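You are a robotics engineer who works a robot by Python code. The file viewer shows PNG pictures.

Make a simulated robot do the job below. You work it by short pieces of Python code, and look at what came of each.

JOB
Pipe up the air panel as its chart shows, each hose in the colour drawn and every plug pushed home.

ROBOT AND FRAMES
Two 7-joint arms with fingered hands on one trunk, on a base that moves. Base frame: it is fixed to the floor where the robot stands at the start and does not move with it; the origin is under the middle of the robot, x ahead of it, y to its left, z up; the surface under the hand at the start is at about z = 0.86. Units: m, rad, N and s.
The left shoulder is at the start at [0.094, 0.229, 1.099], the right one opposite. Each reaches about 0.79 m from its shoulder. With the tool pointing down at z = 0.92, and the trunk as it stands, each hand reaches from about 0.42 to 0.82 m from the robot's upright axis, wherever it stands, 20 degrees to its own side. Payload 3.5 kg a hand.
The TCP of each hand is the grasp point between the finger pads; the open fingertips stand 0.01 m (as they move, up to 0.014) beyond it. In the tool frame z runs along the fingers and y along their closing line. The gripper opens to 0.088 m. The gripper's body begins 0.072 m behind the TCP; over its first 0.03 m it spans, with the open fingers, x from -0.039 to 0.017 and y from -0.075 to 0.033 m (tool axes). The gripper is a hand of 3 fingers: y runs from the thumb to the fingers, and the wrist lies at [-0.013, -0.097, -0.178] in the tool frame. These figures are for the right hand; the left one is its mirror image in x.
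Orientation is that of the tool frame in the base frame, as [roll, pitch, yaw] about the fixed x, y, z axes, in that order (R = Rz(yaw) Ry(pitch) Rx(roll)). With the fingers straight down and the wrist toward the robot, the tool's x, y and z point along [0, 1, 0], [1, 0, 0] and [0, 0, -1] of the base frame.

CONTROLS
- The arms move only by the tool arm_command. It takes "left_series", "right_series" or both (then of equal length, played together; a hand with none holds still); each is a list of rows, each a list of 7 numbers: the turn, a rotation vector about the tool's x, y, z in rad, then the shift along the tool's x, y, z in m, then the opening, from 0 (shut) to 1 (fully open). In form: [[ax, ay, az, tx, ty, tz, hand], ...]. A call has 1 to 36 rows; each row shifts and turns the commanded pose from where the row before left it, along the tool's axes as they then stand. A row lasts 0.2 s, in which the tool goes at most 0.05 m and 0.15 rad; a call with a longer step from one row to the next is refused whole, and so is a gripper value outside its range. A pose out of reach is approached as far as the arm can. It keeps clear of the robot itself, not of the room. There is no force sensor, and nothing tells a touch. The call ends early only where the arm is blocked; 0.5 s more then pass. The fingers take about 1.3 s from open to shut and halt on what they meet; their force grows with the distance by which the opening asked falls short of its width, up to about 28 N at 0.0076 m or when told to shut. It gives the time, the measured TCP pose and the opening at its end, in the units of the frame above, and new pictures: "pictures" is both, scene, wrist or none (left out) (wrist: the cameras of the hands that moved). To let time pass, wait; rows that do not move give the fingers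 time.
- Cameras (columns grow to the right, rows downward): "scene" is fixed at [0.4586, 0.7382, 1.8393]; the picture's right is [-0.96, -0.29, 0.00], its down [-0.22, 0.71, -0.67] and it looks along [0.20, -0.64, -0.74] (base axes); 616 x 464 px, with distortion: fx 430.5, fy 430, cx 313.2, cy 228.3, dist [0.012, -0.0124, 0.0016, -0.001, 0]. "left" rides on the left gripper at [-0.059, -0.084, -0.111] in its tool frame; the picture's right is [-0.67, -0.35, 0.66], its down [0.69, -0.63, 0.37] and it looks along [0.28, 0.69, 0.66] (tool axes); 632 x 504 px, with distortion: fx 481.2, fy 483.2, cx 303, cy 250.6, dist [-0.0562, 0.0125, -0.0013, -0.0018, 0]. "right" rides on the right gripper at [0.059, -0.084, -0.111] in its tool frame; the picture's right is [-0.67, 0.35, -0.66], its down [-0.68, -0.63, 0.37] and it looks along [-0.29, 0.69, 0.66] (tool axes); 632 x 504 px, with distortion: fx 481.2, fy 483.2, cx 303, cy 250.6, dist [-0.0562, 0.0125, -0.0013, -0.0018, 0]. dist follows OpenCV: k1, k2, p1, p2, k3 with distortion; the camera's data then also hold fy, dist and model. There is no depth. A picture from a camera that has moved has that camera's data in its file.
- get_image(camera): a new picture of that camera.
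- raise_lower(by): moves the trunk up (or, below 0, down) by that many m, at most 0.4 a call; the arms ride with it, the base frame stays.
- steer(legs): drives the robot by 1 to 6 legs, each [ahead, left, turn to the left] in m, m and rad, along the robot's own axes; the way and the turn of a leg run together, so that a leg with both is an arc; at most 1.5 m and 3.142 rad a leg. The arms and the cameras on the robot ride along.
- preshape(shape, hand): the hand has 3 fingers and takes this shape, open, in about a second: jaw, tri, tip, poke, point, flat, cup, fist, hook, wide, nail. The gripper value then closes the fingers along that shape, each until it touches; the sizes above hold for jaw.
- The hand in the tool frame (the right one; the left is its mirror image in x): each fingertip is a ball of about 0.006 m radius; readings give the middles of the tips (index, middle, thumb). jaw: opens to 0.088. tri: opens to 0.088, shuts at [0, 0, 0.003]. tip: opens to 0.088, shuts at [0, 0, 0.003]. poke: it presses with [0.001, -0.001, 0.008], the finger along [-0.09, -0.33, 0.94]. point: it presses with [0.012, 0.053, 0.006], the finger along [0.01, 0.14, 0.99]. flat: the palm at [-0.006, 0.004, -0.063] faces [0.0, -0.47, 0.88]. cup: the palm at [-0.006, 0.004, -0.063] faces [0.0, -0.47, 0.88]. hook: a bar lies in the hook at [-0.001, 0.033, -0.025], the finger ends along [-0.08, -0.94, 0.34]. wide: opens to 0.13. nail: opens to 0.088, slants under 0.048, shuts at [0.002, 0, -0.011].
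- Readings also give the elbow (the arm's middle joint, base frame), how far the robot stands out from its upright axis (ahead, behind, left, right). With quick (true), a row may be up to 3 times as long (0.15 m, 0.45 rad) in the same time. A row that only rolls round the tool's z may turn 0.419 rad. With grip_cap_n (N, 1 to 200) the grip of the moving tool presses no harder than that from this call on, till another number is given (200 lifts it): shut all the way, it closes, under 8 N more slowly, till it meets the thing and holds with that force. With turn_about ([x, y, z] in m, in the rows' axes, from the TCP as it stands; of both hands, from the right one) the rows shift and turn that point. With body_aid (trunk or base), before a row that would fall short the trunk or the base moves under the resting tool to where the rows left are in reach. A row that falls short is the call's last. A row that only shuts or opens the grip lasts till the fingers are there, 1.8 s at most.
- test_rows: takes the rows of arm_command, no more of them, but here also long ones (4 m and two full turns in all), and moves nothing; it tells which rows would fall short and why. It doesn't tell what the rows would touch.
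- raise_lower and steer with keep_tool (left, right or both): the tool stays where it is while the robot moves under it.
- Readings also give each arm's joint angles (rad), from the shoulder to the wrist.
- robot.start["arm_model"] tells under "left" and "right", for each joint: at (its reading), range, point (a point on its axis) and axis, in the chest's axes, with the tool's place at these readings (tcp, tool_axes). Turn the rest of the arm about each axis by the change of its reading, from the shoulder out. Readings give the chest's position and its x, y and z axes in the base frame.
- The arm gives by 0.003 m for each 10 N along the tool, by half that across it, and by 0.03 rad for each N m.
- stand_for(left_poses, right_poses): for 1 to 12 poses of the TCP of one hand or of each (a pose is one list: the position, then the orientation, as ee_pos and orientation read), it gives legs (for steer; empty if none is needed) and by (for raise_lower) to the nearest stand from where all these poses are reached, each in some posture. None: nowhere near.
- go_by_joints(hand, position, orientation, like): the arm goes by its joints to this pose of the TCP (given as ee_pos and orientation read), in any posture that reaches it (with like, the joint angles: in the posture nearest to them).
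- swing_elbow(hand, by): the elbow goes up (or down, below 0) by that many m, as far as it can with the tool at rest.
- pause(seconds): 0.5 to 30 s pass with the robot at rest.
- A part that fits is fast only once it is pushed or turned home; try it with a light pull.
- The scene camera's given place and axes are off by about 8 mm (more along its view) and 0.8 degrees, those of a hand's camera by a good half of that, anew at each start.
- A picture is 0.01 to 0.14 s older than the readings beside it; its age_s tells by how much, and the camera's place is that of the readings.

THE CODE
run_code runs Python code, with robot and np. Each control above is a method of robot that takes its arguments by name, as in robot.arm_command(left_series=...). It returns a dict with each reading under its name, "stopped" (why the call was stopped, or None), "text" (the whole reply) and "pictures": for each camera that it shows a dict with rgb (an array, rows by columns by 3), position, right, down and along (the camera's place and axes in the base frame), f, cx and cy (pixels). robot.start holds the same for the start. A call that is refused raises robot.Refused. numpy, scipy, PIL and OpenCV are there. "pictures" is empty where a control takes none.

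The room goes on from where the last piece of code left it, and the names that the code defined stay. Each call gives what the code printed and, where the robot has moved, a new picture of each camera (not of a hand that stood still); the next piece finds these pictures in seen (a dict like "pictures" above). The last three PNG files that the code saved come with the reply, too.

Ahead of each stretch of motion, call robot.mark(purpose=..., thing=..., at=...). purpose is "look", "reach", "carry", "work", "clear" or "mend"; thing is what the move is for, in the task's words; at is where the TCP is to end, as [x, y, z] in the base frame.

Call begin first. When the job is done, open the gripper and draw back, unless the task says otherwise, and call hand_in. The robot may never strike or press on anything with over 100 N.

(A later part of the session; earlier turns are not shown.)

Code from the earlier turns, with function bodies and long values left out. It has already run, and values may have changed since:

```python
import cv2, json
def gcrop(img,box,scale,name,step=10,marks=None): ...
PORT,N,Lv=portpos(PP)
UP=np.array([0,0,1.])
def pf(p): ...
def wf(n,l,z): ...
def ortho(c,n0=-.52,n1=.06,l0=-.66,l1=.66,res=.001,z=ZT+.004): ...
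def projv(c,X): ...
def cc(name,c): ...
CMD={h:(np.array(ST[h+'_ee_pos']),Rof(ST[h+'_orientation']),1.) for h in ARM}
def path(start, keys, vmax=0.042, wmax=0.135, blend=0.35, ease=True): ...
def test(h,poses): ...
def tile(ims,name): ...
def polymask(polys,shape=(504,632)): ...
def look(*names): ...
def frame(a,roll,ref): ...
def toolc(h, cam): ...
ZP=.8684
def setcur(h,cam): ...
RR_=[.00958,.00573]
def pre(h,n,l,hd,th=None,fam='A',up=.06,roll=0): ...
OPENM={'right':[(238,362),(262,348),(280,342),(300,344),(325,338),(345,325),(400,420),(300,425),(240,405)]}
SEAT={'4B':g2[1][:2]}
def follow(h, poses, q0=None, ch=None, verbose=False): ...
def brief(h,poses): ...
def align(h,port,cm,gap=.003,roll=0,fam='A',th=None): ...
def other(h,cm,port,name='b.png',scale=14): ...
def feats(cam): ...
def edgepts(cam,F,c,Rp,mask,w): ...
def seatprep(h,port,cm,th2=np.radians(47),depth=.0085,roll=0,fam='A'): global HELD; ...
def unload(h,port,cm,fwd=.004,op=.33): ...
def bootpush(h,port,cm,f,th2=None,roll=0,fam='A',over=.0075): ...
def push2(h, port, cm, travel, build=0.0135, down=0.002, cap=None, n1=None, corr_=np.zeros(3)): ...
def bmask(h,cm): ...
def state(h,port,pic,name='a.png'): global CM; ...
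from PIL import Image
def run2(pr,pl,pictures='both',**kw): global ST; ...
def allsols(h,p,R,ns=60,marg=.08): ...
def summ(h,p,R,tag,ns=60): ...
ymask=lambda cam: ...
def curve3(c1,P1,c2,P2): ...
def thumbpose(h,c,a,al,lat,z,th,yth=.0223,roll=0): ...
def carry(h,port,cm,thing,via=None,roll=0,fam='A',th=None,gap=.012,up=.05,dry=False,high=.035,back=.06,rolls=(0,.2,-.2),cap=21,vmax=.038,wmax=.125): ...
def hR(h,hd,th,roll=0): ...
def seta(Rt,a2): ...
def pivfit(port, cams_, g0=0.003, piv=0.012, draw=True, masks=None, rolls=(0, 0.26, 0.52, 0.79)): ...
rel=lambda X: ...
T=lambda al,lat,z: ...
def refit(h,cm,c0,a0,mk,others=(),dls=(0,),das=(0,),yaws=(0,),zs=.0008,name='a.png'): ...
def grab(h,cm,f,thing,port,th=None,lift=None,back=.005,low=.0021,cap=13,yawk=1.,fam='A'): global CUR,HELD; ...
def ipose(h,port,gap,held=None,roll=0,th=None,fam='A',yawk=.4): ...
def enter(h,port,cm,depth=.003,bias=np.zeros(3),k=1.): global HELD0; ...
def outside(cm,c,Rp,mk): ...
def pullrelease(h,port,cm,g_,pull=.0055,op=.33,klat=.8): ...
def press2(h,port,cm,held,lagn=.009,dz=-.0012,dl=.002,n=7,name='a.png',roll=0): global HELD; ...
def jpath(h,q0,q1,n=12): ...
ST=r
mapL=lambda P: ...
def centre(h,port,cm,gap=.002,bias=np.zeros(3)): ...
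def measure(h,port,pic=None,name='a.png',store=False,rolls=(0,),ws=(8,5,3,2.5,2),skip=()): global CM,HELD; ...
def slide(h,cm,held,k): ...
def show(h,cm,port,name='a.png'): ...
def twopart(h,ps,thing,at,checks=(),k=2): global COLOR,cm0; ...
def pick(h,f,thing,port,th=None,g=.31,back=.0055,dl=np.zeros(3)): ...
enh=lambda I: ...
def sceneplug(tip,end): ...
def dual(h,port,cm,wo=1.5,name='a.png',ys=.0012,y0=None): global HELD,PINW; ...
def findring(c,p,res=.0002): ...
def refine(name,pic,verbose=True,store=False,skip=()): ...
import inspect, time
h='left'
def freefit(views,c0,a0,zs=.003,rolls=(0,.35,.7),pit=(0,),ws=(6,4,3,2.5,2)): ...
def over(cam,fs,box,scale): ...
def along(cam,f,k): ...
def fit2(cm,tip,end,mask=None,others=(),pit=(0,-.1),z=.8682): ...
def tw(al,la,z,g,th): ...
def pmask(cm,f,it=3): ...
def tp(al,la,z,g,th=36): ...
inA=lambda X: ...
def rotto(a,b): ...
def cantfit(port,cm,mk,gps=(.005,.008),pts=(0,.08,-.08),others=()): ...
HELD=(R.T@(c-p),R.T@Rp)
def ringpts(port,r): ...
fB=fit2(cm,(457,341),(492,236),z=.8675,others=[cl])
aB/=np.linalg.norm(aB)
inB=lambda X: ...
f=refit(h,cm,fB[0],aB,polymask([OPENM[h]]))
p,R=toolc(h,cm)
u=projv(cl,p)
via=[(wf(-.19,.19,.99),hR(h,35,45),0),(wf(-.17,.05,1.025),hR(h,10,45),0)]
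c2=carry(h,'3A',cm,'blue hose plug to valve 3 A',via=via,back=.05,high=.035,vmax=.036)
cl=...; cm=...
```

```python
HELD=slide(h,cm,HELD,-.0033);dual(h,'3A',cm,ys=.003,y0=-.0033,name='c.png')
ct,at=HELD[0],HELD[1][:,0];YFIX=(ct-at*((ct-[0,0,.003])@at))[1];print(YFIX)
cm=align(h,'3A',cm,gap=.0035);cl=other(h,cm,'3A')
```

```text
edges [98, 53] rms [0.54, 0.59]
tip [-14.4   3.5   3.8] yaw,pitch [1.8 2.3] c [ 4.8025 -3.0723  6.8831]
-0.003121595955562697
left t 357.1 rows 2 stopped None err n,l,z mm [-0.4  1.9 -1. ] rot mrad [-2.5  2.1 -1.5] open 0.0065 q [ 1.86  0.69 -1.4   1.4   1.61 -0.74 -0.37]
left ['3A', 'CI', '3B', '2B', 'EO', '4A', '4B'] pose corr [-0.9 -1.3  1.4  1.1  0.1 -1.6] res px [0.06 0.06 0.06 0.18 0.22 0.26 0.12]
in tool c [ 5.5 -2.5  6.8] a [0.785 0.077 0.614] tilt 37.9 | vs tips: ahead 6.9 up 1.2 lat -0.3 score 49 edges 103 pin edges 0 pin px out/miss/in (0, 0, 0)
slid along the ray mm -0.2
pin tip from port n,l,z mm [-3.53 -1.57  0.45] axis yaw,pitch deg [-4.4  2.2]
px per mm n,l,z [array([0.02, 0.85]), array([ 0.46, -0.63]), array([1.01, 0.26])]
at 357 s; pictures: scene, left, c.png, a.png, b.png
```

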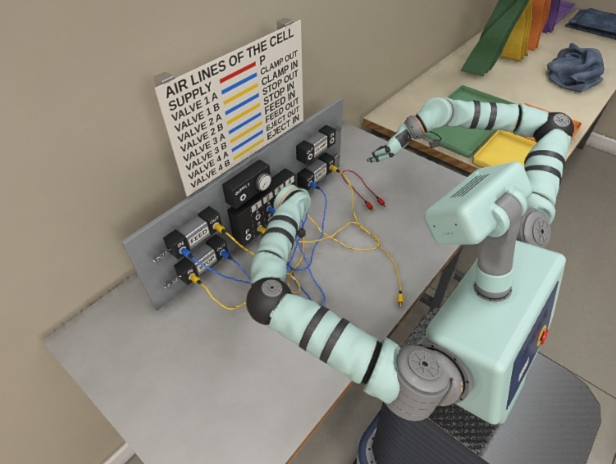

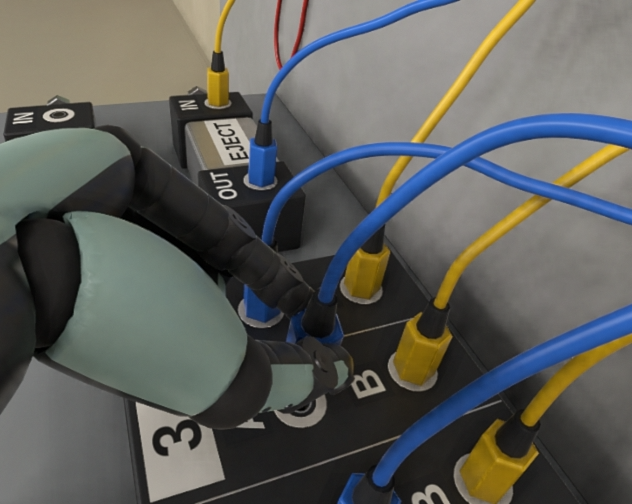

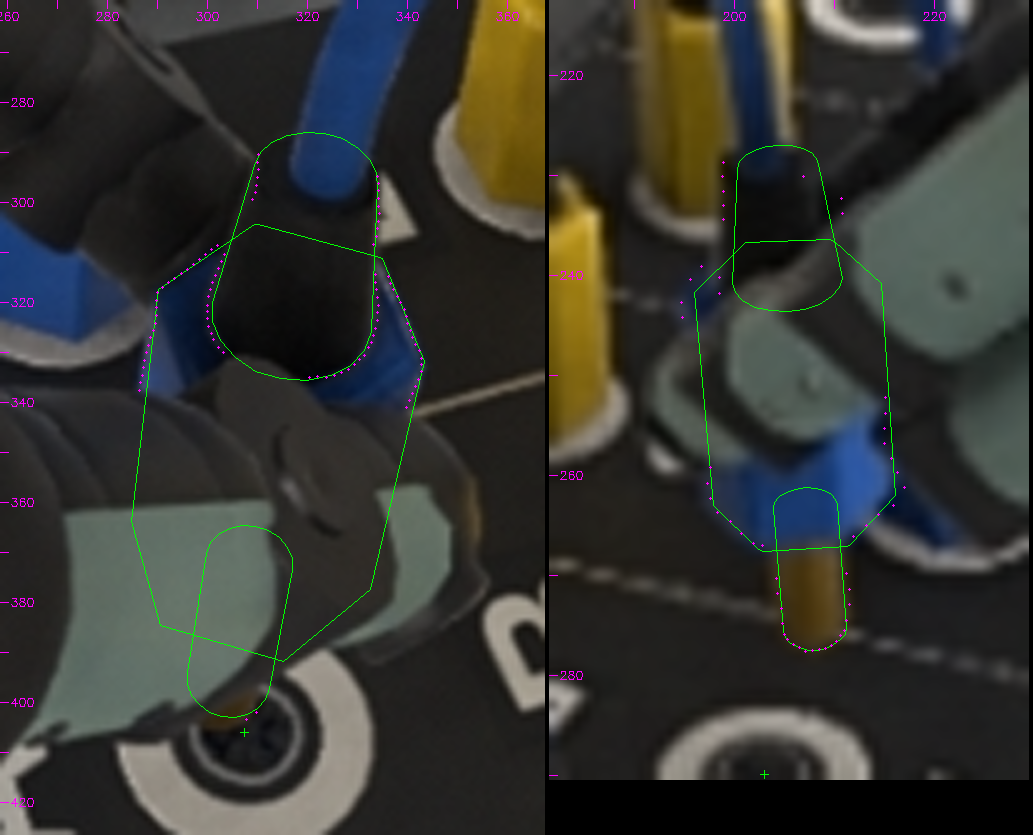

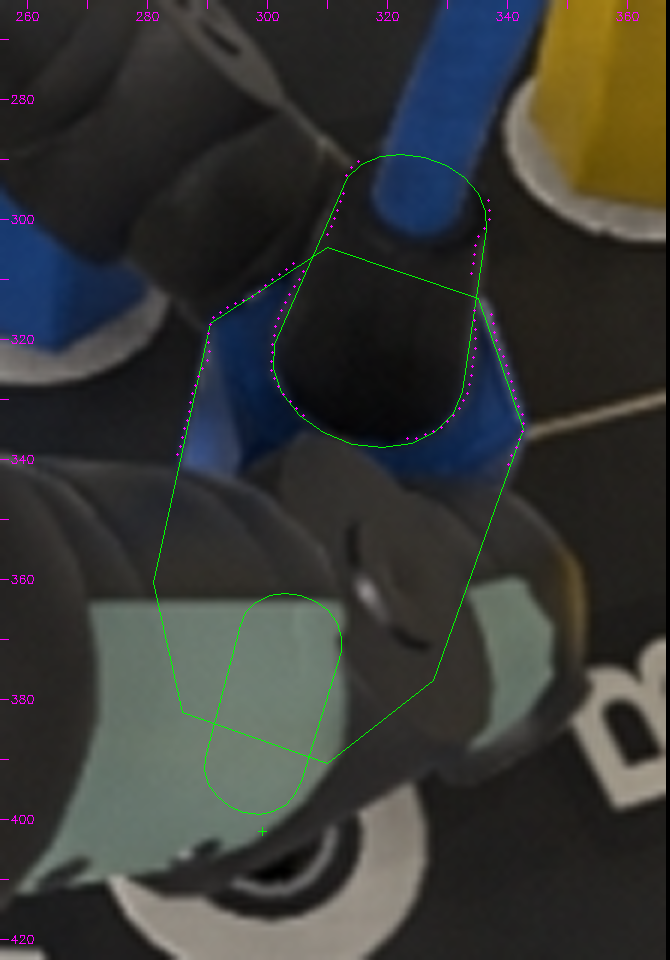

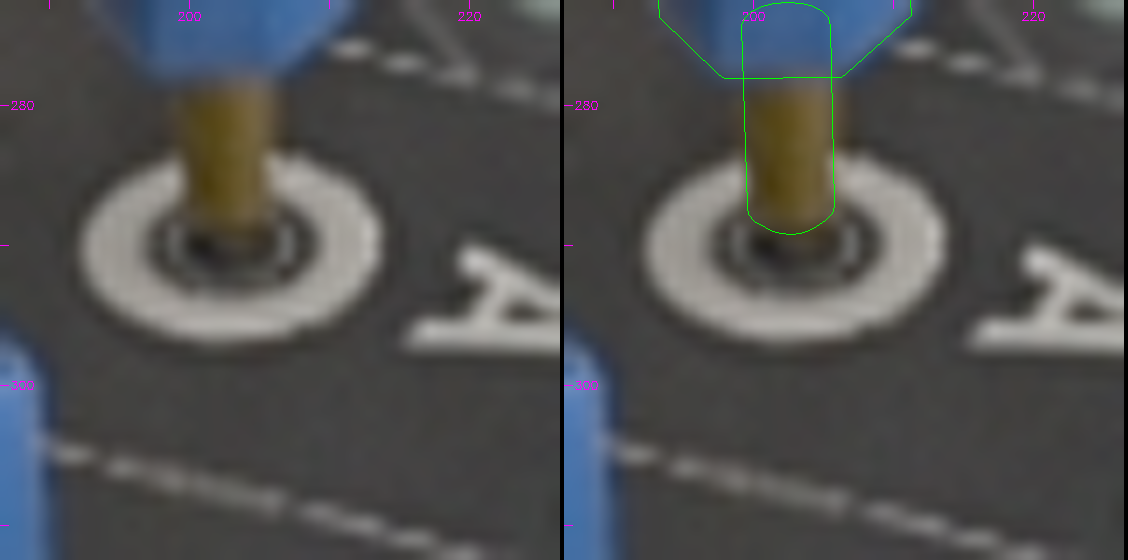

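```python
cm=enter(h,'3A',cm,depth=.005);cl=other(h,cm,'3A')
```

```text
left t 358.7 rows 4 stopped None err n,l,z mm [-2.1  1.2  1.7] rot mrad [ 1.4 -0.9 -1.6] open 0.0065 q [ 1.86  0.68 -1.39  1.36  1.64 -0.74 -0.42]
[ -2.1   8.6   4.    0.8 -13.    3. ]
left ['CI', '3B', '2B', 'EO', '4A', '4B'] pose corr [-0.6 -0.7 -0.2  1.6 -0.1  0.1] res px [0.04 0.04 0.17 0.25 0.05 0.26]
in tool c [ 4.9 -2.7  6.5] a [0.774 0.087 0.627] tilt 38.8 | vs tips: ahead 6.2 up 1.2 lat -0.5 score 57 edges 109 pin edges 0 pin px out/miss/in (0, 0, 0)
slid along the ray mm 0.1
pin tip from port n,l,z mm [ 3.   -0.39  0.14] axis yaw,pitch deg [-4.9  1.2]
lag [ 1.6  0.2 -0.8]
px per mm n,l,z [array([0.02, 0.85]), array([ 0.46, -0.63]), array([1.01, 0.26])]
at 359 s; pictures: scene, left, a.png, b.png
```

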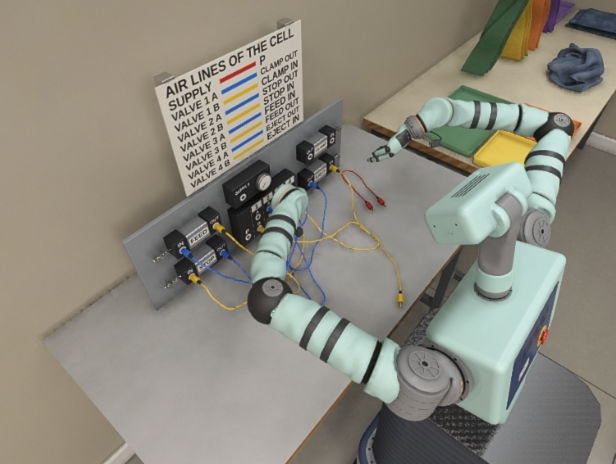

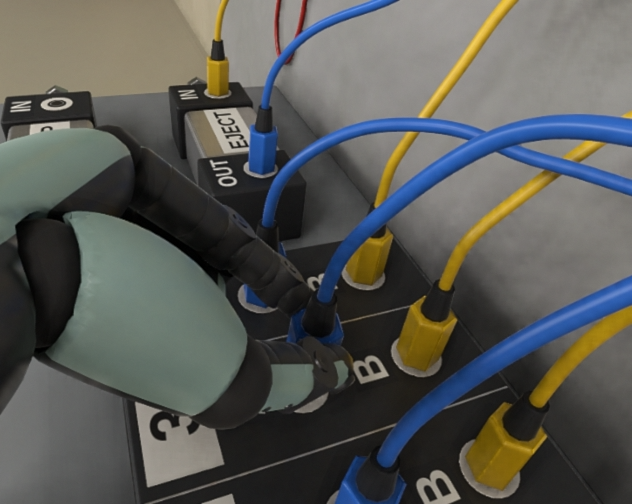

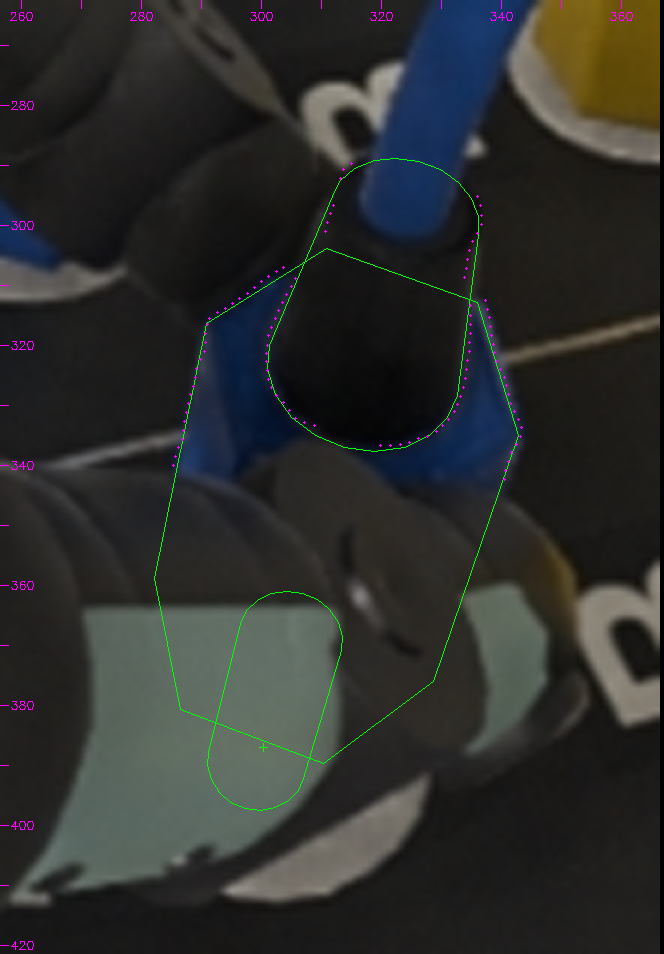

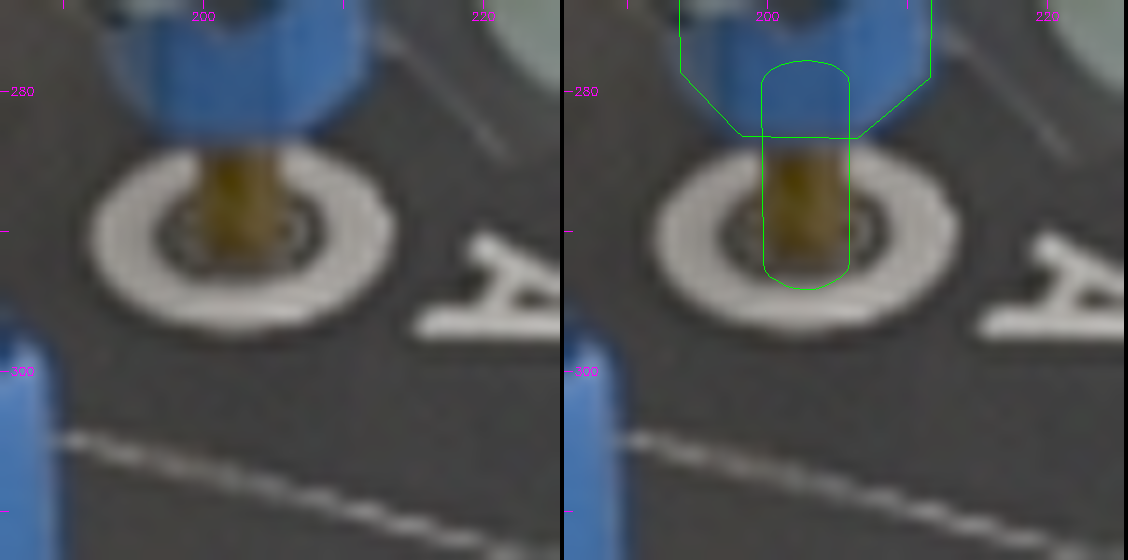

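```python
cm=seatprep(h,'3A',cm,np.radians(46),depth=.008);cl=other(h,cm,'3A')
```

```text
left t 360.1 rows 5 stopped None err n,l,z mm [ 1.1  1.7 -1.1] rot mrad [ 5.4 -1.8  2.1] open 0.0052 q [ 1.87  0.69 -1.44  1.41  1.45 -0.66 -0.32]
[ -0.5   8.4   4.1  -1.2 -11.4   3.2]
left ['CI', '3B', '2B', 'EO', '4B'] pose corr [-0.9  0.1  0.7 -0.8  0.3 -1.8] res px [0.08 0.08 0.13 0.29 0.1 ]
in tool c [ 4.5 -2.3  7.4] a [0.711 0.046 0.701] tilt 44.5 | vs tips: ahead 6.4 up 1.1 lat -0.8 score 41 edges 99 pin edges 0 pin px out/miss/in (0, 0, 0)
slid along the ray mm -1.1
pin tip from port n,l,z mm [ 7.56 -1.21 -0.37] axis yaw,pitch deg [-2.7  1.3]
lag [-0.3 -0.3  1. ]
px per mm n,l,z [array([0.02, 0.85]), array([ 0.46, -0.63]), array([1.01, 0.26])]
at 360 s; pictures: scene, left, a.png, b.png
```

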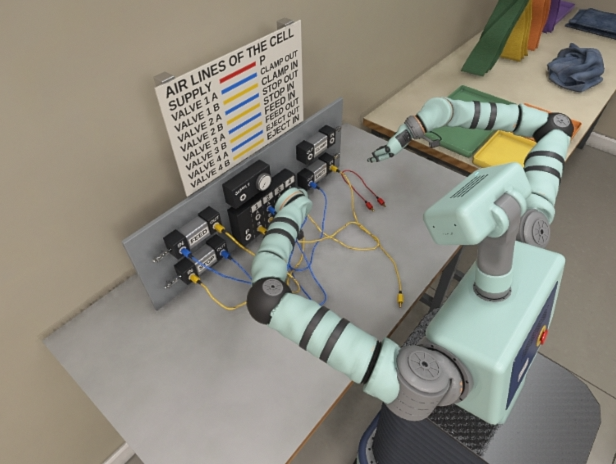

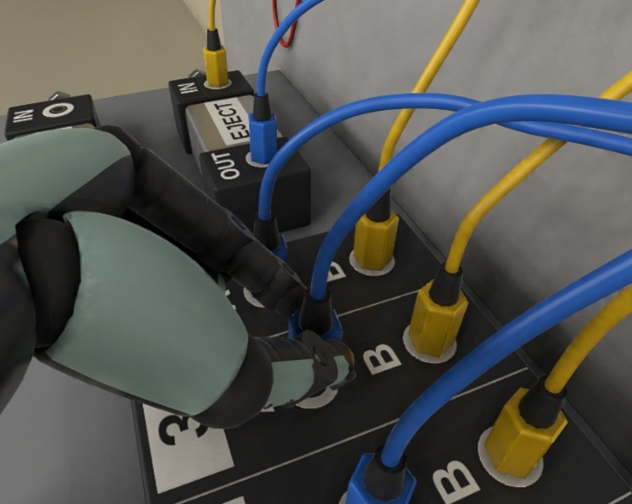

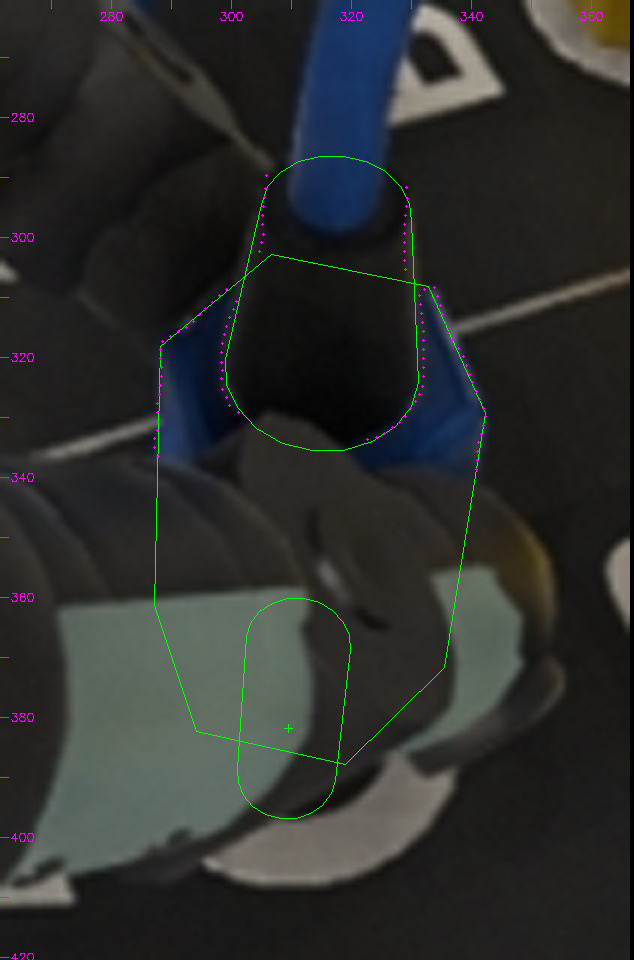

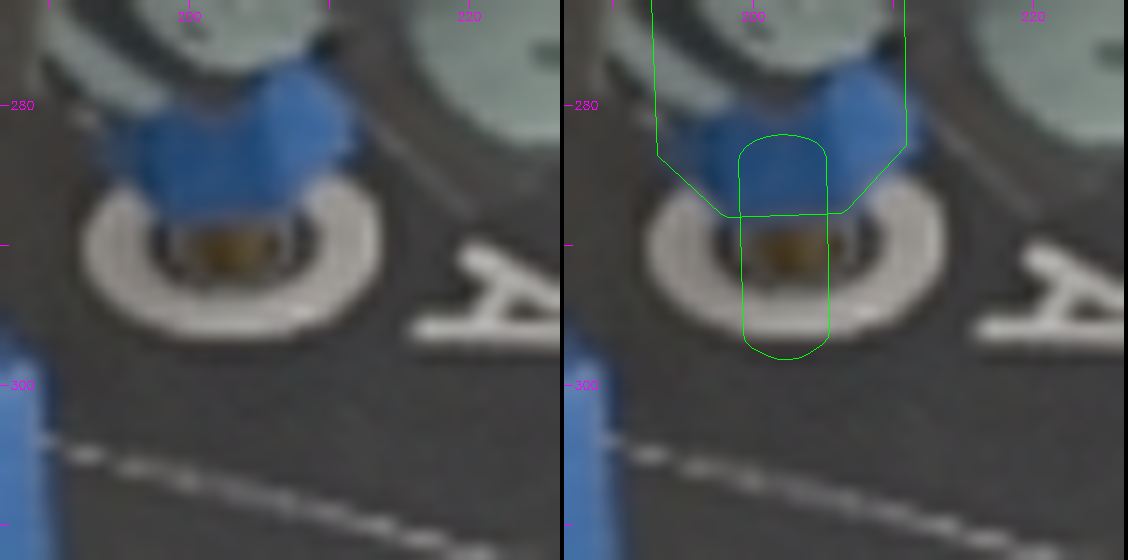

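```python
HELD0=HELD
cm,g=press2(h,'3A',cm,HELD0,lagn=.0105,dl=.002,dz=-.0012,n=6);cl=other(h,cm,'3A')
```

```text
to go 6.6 lat [ 0.  -0.   0.9]
left t 361.6 rows 6 stopped None err n,l,z mm [-7.  -0.9  2.6] rot mrad [-3.4 -1.5  0.4] open 0.0051 q [ 1.86  0.66 -1.42  1.33  1.54 -0.65 -0.43]
[ -0.5   8.4   4.1  -1.8 -12.1   1.6]
left ['CI', '3B', '2B', 'EO', '4B'] pose corr [-0.1 -1.6  0.3  1.7  0.2 -0.9] res px [0.04 0.08 0.06 0.22 0.15]
lag [ 8.1  1.9 -2.2] tips from face [-15.3  -2.7   0.4]
gap mm 0.1 score 44 [-12.1   0.1  -0.1]
3A gap mm 1.2 score 51 centre [-13.2   0.6   0.2] yaw,pitch [-1.8 -0.6]
px per mm n,l,z [array([0.02, 0.85]), array([ 0.46, -0.64]), array([1.  , 0.26])]
at 362 s; pictures: scene, left, a.png, b.png
```

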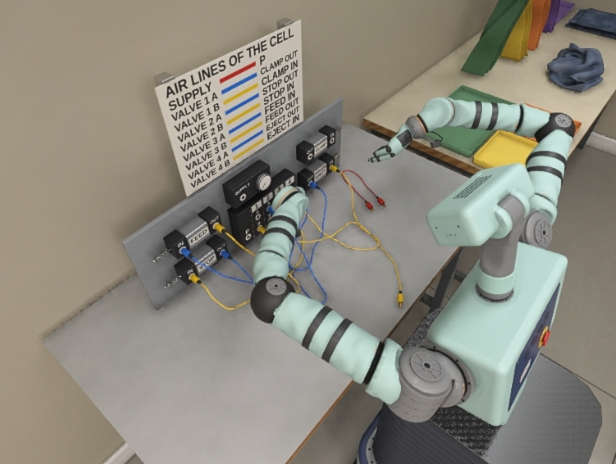

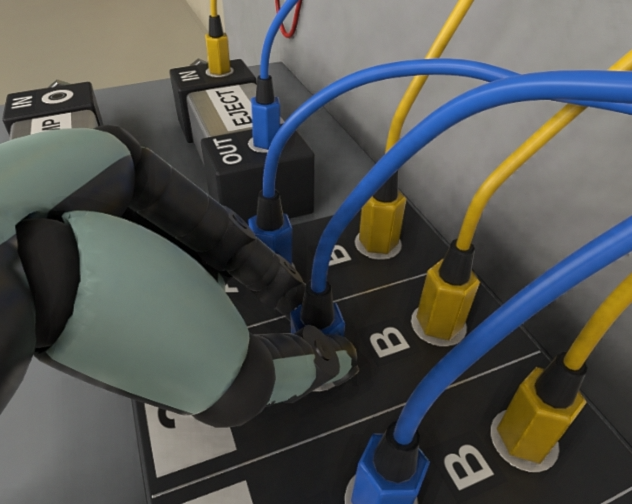

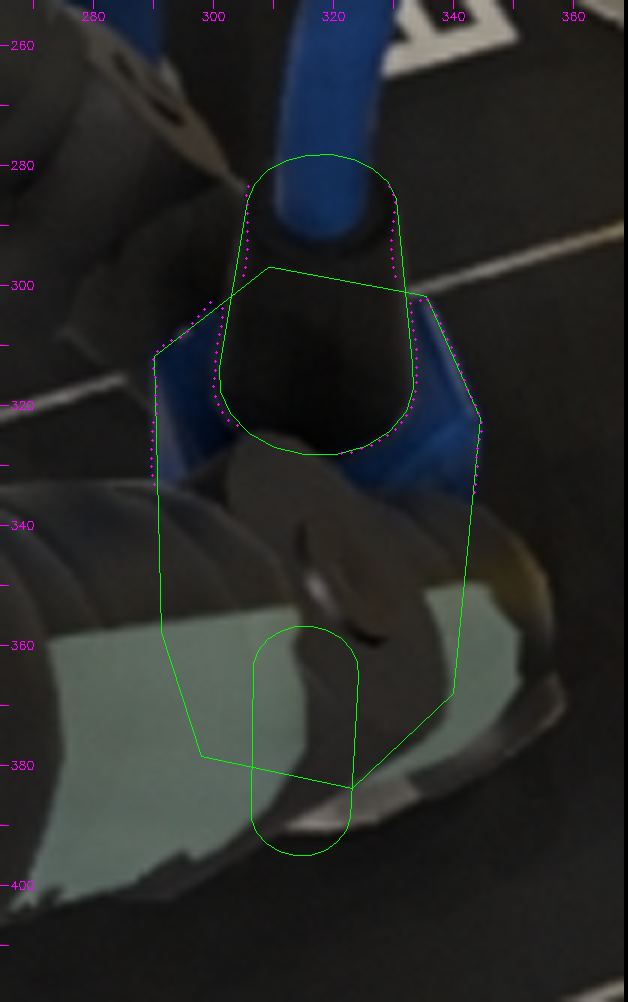

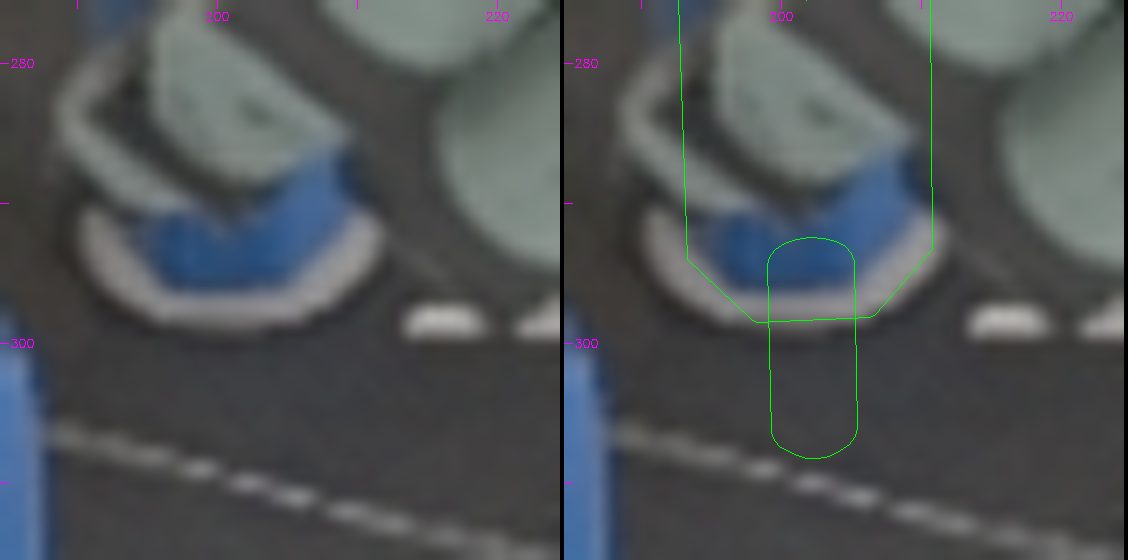

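```python
cm,g=pullrelease(h,'3A',cm,g);YFIX=None
cl=refine('right',look('right')['right'],verbose=False);gp=pivfit('3A',[cm,cl],masks=[polymask([OPENM[h]]),None])
def sideck(cl,ks,name='b.png',sc=12):
    ims=[];c2=dict(cl);c2['rgb']=(255*(cl['rgb']/255.)**.7).astype(np.uint8)
    for k in ks:
        U=projv(cl,np.array([PORT[k]+d*N+e*UP+f*Lv for d in (0,-.036) for e in (-.011,.011) for f in (-.011,.011)]));box=(max(U[:,0].min(),0),max(U[:,1].min(),0),U[:,0].max(),U[:,1].max())
        s=max(2,int(560/max(box[2]-box[0],box[3]-box[1])))
        Rp=SEAT[k][1];Rp0=frame(N,np.arctan2(Rp[2,1],Rp[:,1]@Lv),UP)
        im=over(c2,[(PORT[k]-N*.012,Rp0)],box,s);cv2.polylines(im,[((projv(cl,ringpts(k,RR_[0]))-[int(box[0]),int(box[1])]+.5)*s).astype(np.int32)],True,(255,0,0),1);ims.append(im)
    tile(ims,name)
sideck(cl,['3A','4A','3B','4B'])
cs=cc('scene',look('scene')['scene']);Image.fromarray(ortho(cs)).save('c.png')
```

```text
left t 362.6 rows 3 stopped None err n,l,z mm [3.7 1.  0.6] rot mrad [-0.2  2.5 -1.7] open 0.0042 q [ 1.87  0.68 -1.43  1.38  1.48 -0.66 -0.35]
[ -0.5   8.4   4.1  -0.7 -12.5   1.7]
pull lag [-2.8  0.1  1. ]
gap mm 0.3 score 35 [-12.3   0.2  -0.3]
left t 364.0 rows 1 stopped None err n,l,z mm [ 1.3  0.8 -1. ] rot mrad [-0.2  2.5 -1.7] open 0.0294 q [ 1.87  0.68 -1.43  1.39  1.47 -0.66 -0.35]
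[  0.3  20.9   2.9   0.  -20.8   3.4]
gap mm -0.1 score 53 [-11.9   0.2  -0.2]
3A gap mm 0.9 score 69 centre [-12.9   0.6  -0. ] yaw,pitch [-1.4  0.1]
at 364 s; pictures: scene, left, a.png, b.png, c.png
```

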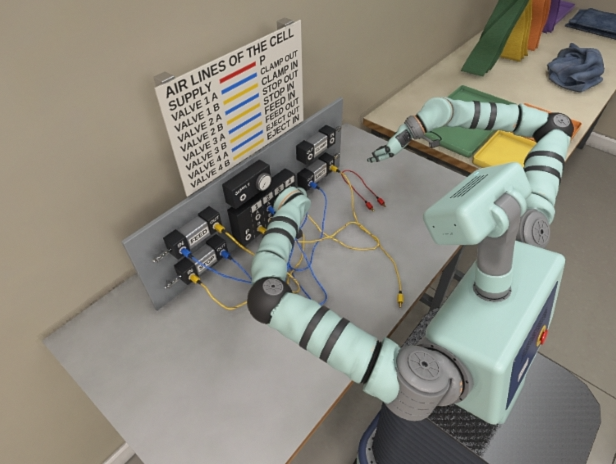

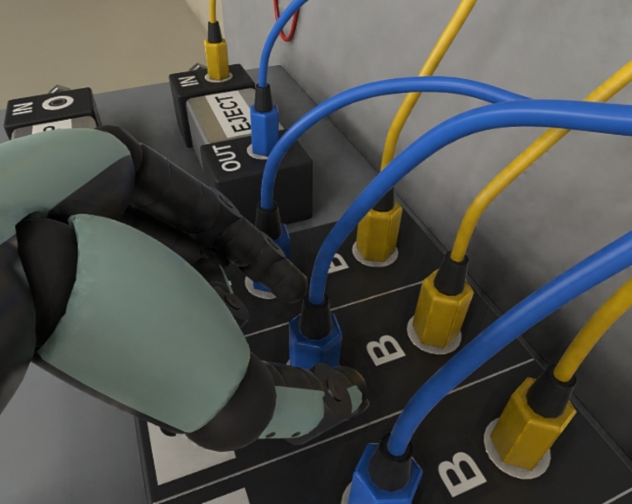

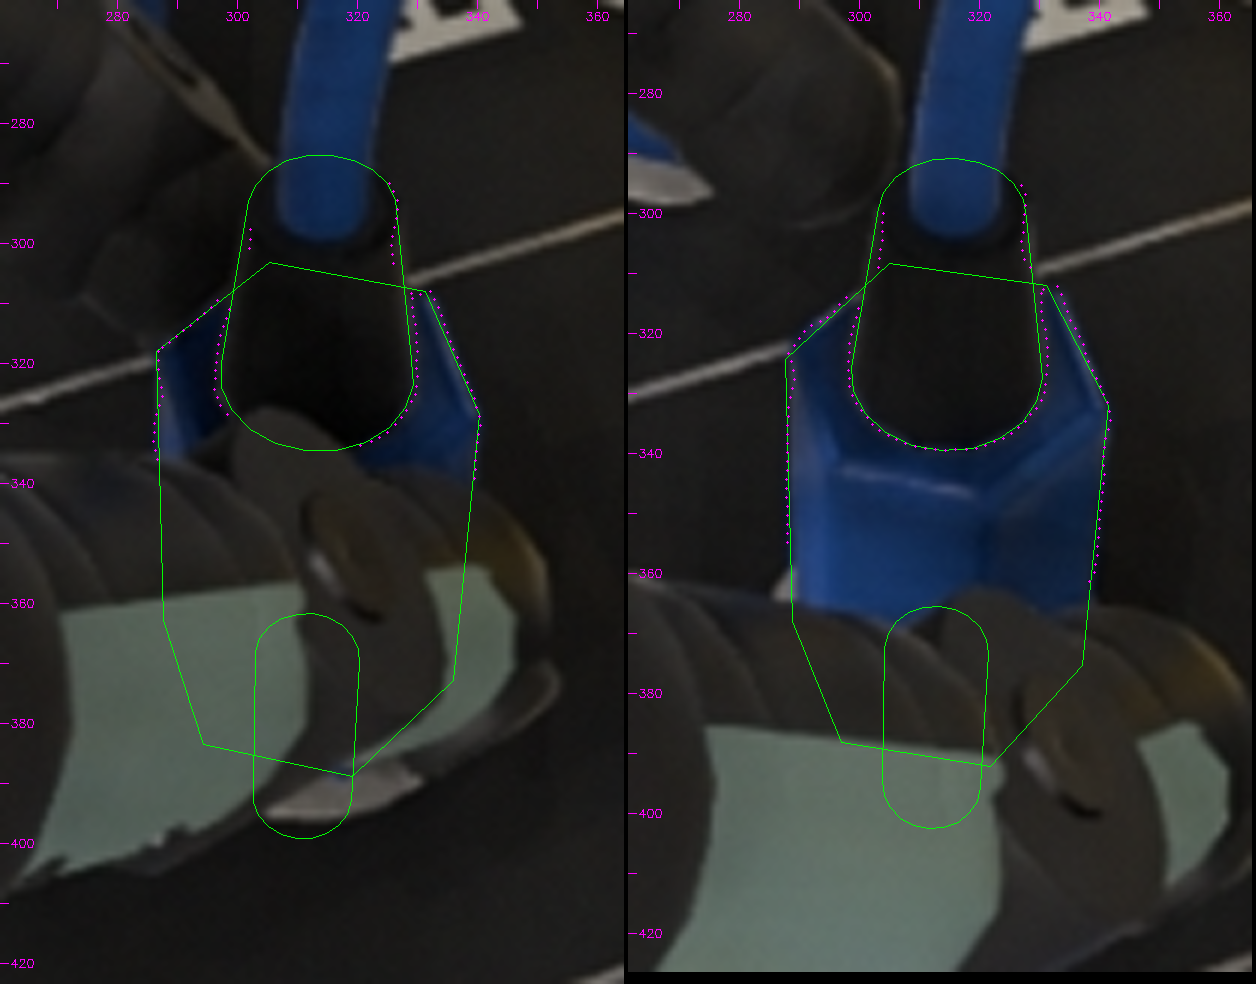

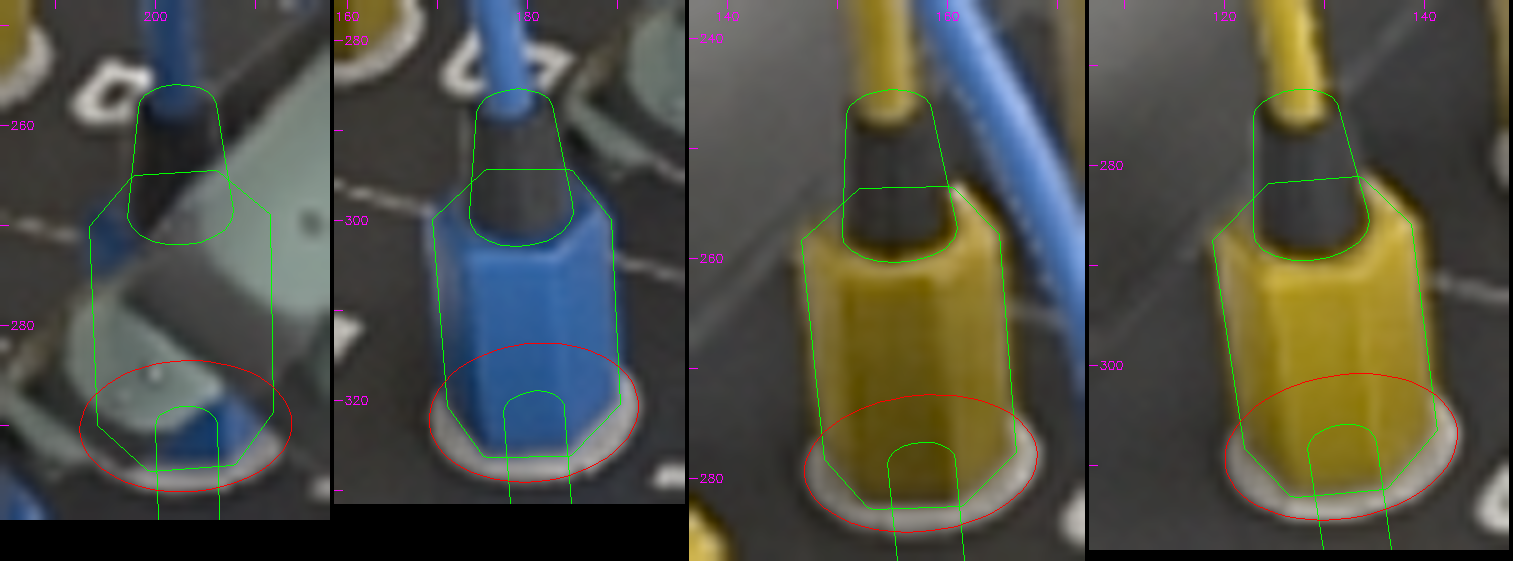

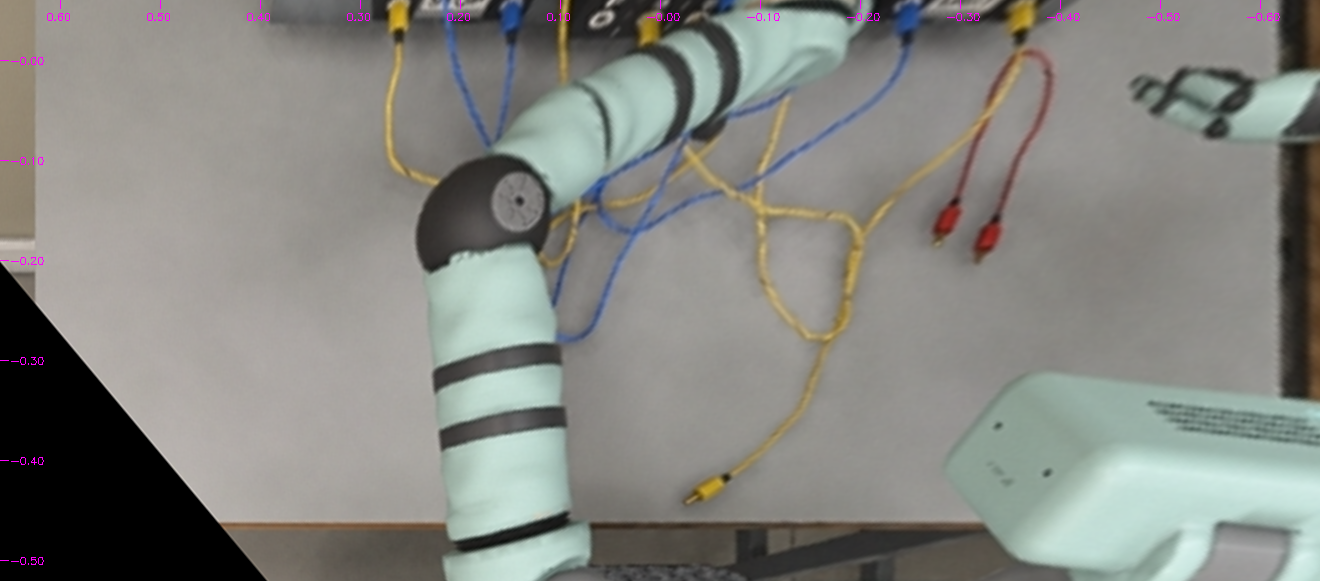

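```python
import types
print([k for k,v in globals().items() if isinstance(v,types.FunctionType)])
u=projv(cs,wf(-.13,-.31,ZP));gcrop(cs['rgb'],(u[0]-50,u[1]-45,u[0]+40,u[1]+40),11,'a.png')
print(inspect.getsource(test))
print(test('right',[(wf(-.157,-.286,1.0),hR('right',80,30),.33)])['text'])
```

```text
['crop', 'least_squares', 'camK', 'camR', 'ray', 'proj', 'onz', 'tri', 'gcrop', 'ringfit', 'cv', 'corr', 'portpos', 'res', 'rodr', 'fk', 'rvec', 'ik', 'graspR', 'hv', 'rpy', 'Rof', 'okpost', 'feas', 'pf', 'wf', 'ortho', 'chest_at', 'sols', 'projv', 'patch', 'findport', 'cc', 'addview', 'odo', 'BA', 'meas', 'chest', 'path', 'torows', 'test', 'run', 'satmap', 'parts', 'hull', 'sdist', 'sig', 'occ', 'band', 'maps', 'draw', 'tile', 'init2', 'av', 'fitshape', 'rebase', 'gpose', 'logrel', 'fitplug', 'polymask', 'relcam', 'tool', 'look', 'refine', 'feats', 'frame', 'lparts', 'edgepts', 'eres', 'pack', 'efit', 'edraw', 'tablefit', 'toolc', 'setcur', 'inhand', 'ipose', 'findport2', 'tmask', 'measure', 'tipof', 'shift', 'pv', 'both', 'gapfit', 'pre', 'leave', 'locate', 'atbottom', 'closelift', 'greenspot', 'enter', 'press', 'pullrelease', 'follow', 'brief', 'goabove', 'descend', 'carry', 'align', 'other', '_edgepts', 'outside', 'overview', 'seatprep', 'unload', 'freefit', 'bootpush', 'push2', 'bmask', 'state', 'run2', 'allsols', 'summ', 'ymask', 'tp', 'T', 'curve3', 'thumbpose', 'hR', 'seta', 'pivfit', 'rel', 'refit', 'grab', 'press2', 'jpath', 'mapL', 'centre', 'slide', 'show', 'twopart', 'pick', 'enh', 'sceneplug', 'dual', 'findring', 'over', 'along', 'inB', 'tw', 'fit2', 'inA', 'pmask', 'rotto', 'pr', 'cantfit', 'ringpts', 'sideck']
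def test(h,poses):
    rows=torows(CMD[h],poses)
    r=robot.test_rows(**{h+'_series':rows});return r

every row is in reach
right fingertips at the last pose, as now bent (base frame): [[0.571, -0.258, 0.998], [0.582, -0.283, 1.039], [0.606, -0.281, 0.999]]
at 364 s; pictures: scene, a.png
```

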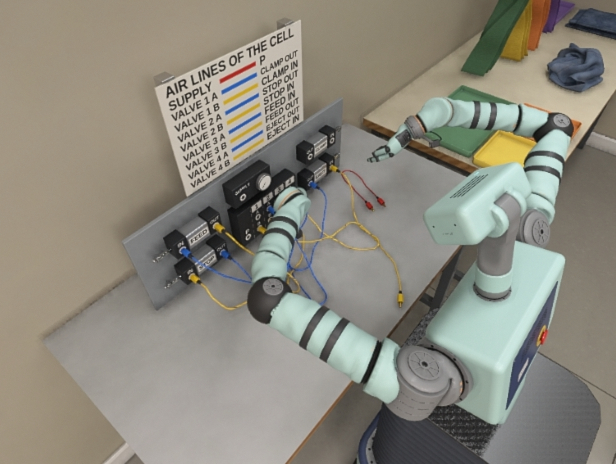

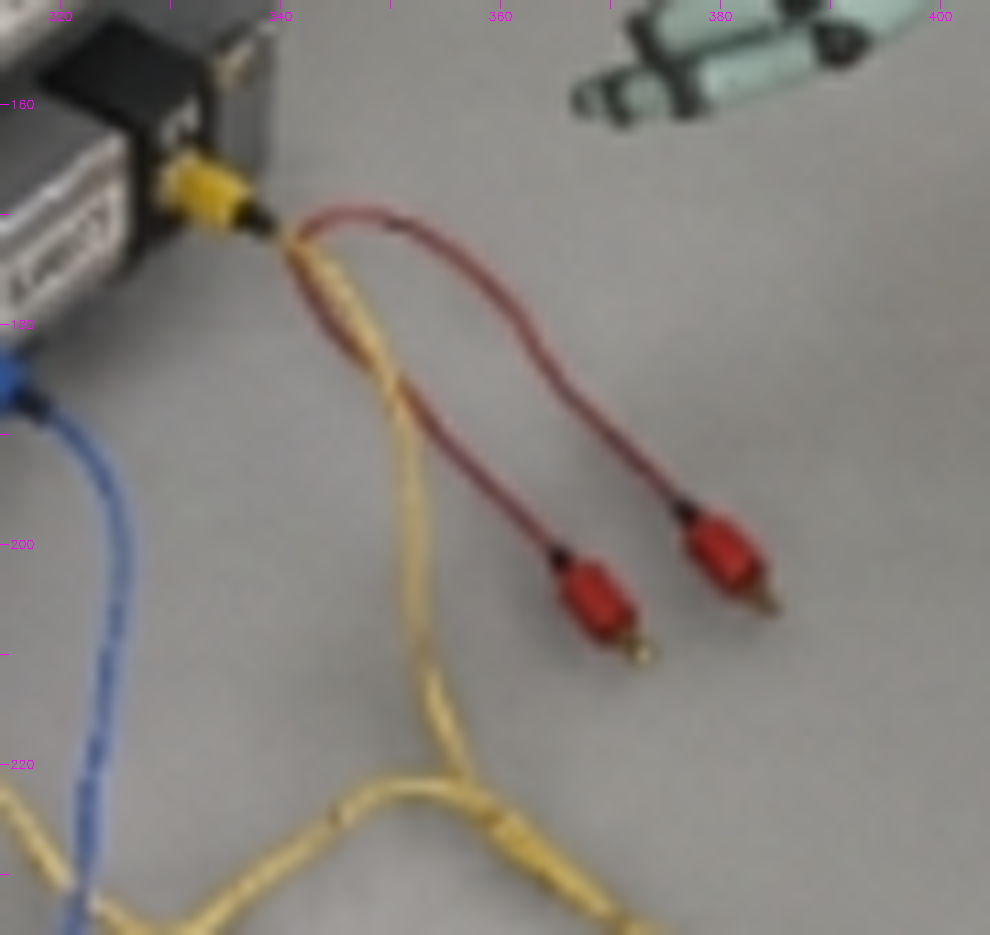

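```python
R1=sceneplug((373.5,210.5),(364.8,200.5));R2=sceneplug((384.7,206),(376,196.3))
print([j['range'] for j in robot.start['arm_model']['right']['joints']] if 'joints' in robot.start['arm_model']['right'] else robot.start['arm_model']['right'])
```

```text
[-0.1617 -0.2844  0.8684] 157.43688147677221
[-0.1779 -0.3245  0.8684] 157.20588100987038
{'at': [2.5206, 1.40674, -1.20358, 1.79053, 2.68798, -2.32129, 1.84708], 'range': [[-1.15192, 2.96706], [-0.40143, 2.56563], [-2.56563, 2.56563], [0.03491, 2.51327], [-2.86234, 2.86234], [-2.86234, 2.86234], [-3.00197, 3.00197]], 'point': [[0.0366, -0.1728, 0.0007], [0.0481, -0.2295, 0.0352], [0.0714, -0.2969, 0.0906], [0.1314, -0.4352, 0.2407], [0.1519, -0.3781, 0.3151], [0.1772, -0.221, 0.4267], [0.2199, -0.221, 0.3919]], 'axis': [[-0.0009, -0.9553, 0.2957], [0.815, -0.1721, -0.5534], [0.2585, -0.7466, 0.613], [-0.9468, -0.0701, 0.314], [0.1305, 0.8084, 0.5741], [0.9139, 0.2371, 0.3296], [0.7751, 0.0004, -0.6318]], 'slides': [False, False, False, False, False, False, False], 'tcp': [0.3138, -0.2082, 0.2771], 'tool_axes': [[-0.0009, 1.0, -0.0004], [0.9711, 0.0009, 0.2388], [0.2388, -0.0002, -0.9711]]}
at 364 s; pictures: none, as the robot has not moved
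```

```python
hr='right';print(pf(CMD[hr][0]),np.round(ST['right_joint angles'],2))
def campos(h,p,R): return pf(p+R@[.059 if h=='right' else -.059,-.084,-.111]),pf(p+R@[-.013 if h=='right' else .013,-.097,-.178])
for th in (0,8,15,22):
    pp,Rp_=pre(hr,R1[0],R1[1],R1[2],np.radians(th)+1e-6,up=.06)
    print('theta',th,campos(hr,pp-.06*UP,Rp_))
    for mid in (45,30,15):
        keys=[(wf(-.24,-.30,1.03),hR(hr,85,mid),.33),(pp-.03*N,Rp_,.33),(pp-.06*UP,Rp_,.33)]
        ps=path(CMD[hr],keys,blend=.5,vmax=.08,wmax=.2)
        fo=follow(hr,ps);print('  ',mid,len(ps),brief(hr,ps)[:260],'| own',all(o for q,o in fo),np.round(fo[-1][0],2))
```

```text
[-0.1773 -0.2456  1.097 ] [ 2.65  1.81 -2.21  1.99 -0.75  0.76  1.18]
theta 0 (array([-0.0704, -0.2314,  0.9814]), array([-0.1319, -0.1918,  1.0484]))
   45 16 every row is in reach | own True [ 2.06  0.94 -2.05  1.51 -2.04  2.04 -1.03]
   30 16 every row is in reach | own True [ 2.06  0.94 -2.05  1.51 -2.04  2.04 -1.03]
   15 16 every row is in reach | own True [ 2.06  0.94 -2.05  1.51 -2.04  2.04 -1.03]
theta 8 (array([-0.0562, -0.2373,  0.9721]), array([-0.1085, -0.2015,  1.0484]))
   45 16 every row is in reach | own True [ 2.04  0.9  -2.07  1.38 -1.98  2.11 -1.24]
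   30 16 every row is in reach | own True [ 2.04  0.9  -2.07  1.38 -1.98  2.11 -1.24]
   15 16 every row is in reach | own True [ 2.04  0.9  -2.07  1.38 -1.98  2.11 -1.24]
theta 15 (array([-0.0449, -0.242 ,  0.9622]), array([-0.0882, -0.2099,  1.0456]))
   45 16 every row is in reach | own True [ 2.03  0.85 -2.1   1.25 -1.93  2.19 -1.43]
   30 16 every row is in reach | own True [ 2.03  0.85 -2.1   1.25 -1.93  2.19 -1.43]
   15 16 every row is in reach | own True [ 2.03  0.85 -2.1   1.25 -1.93  2.19 -1.43]
theta 22 (array([-0.0348, -0.2462,  0.951 ]), array([-0.0683, -0.2182,  1.0401]))
   45 16 every row is in reach | own True [ 2.01  0.79 -2.15  1.11 -1.89  2.28 -1.65]
   30 16 every row is in reach | own True [ 2.01  0.79 -2.15  1.11 -1.91  2.29 -1.65]
   15 16 every row is in reach | own True [ 2.01  0.79 -2.15  1.11 -1.9   2.28 -1.65]
at 364 s; pictures: scene
```

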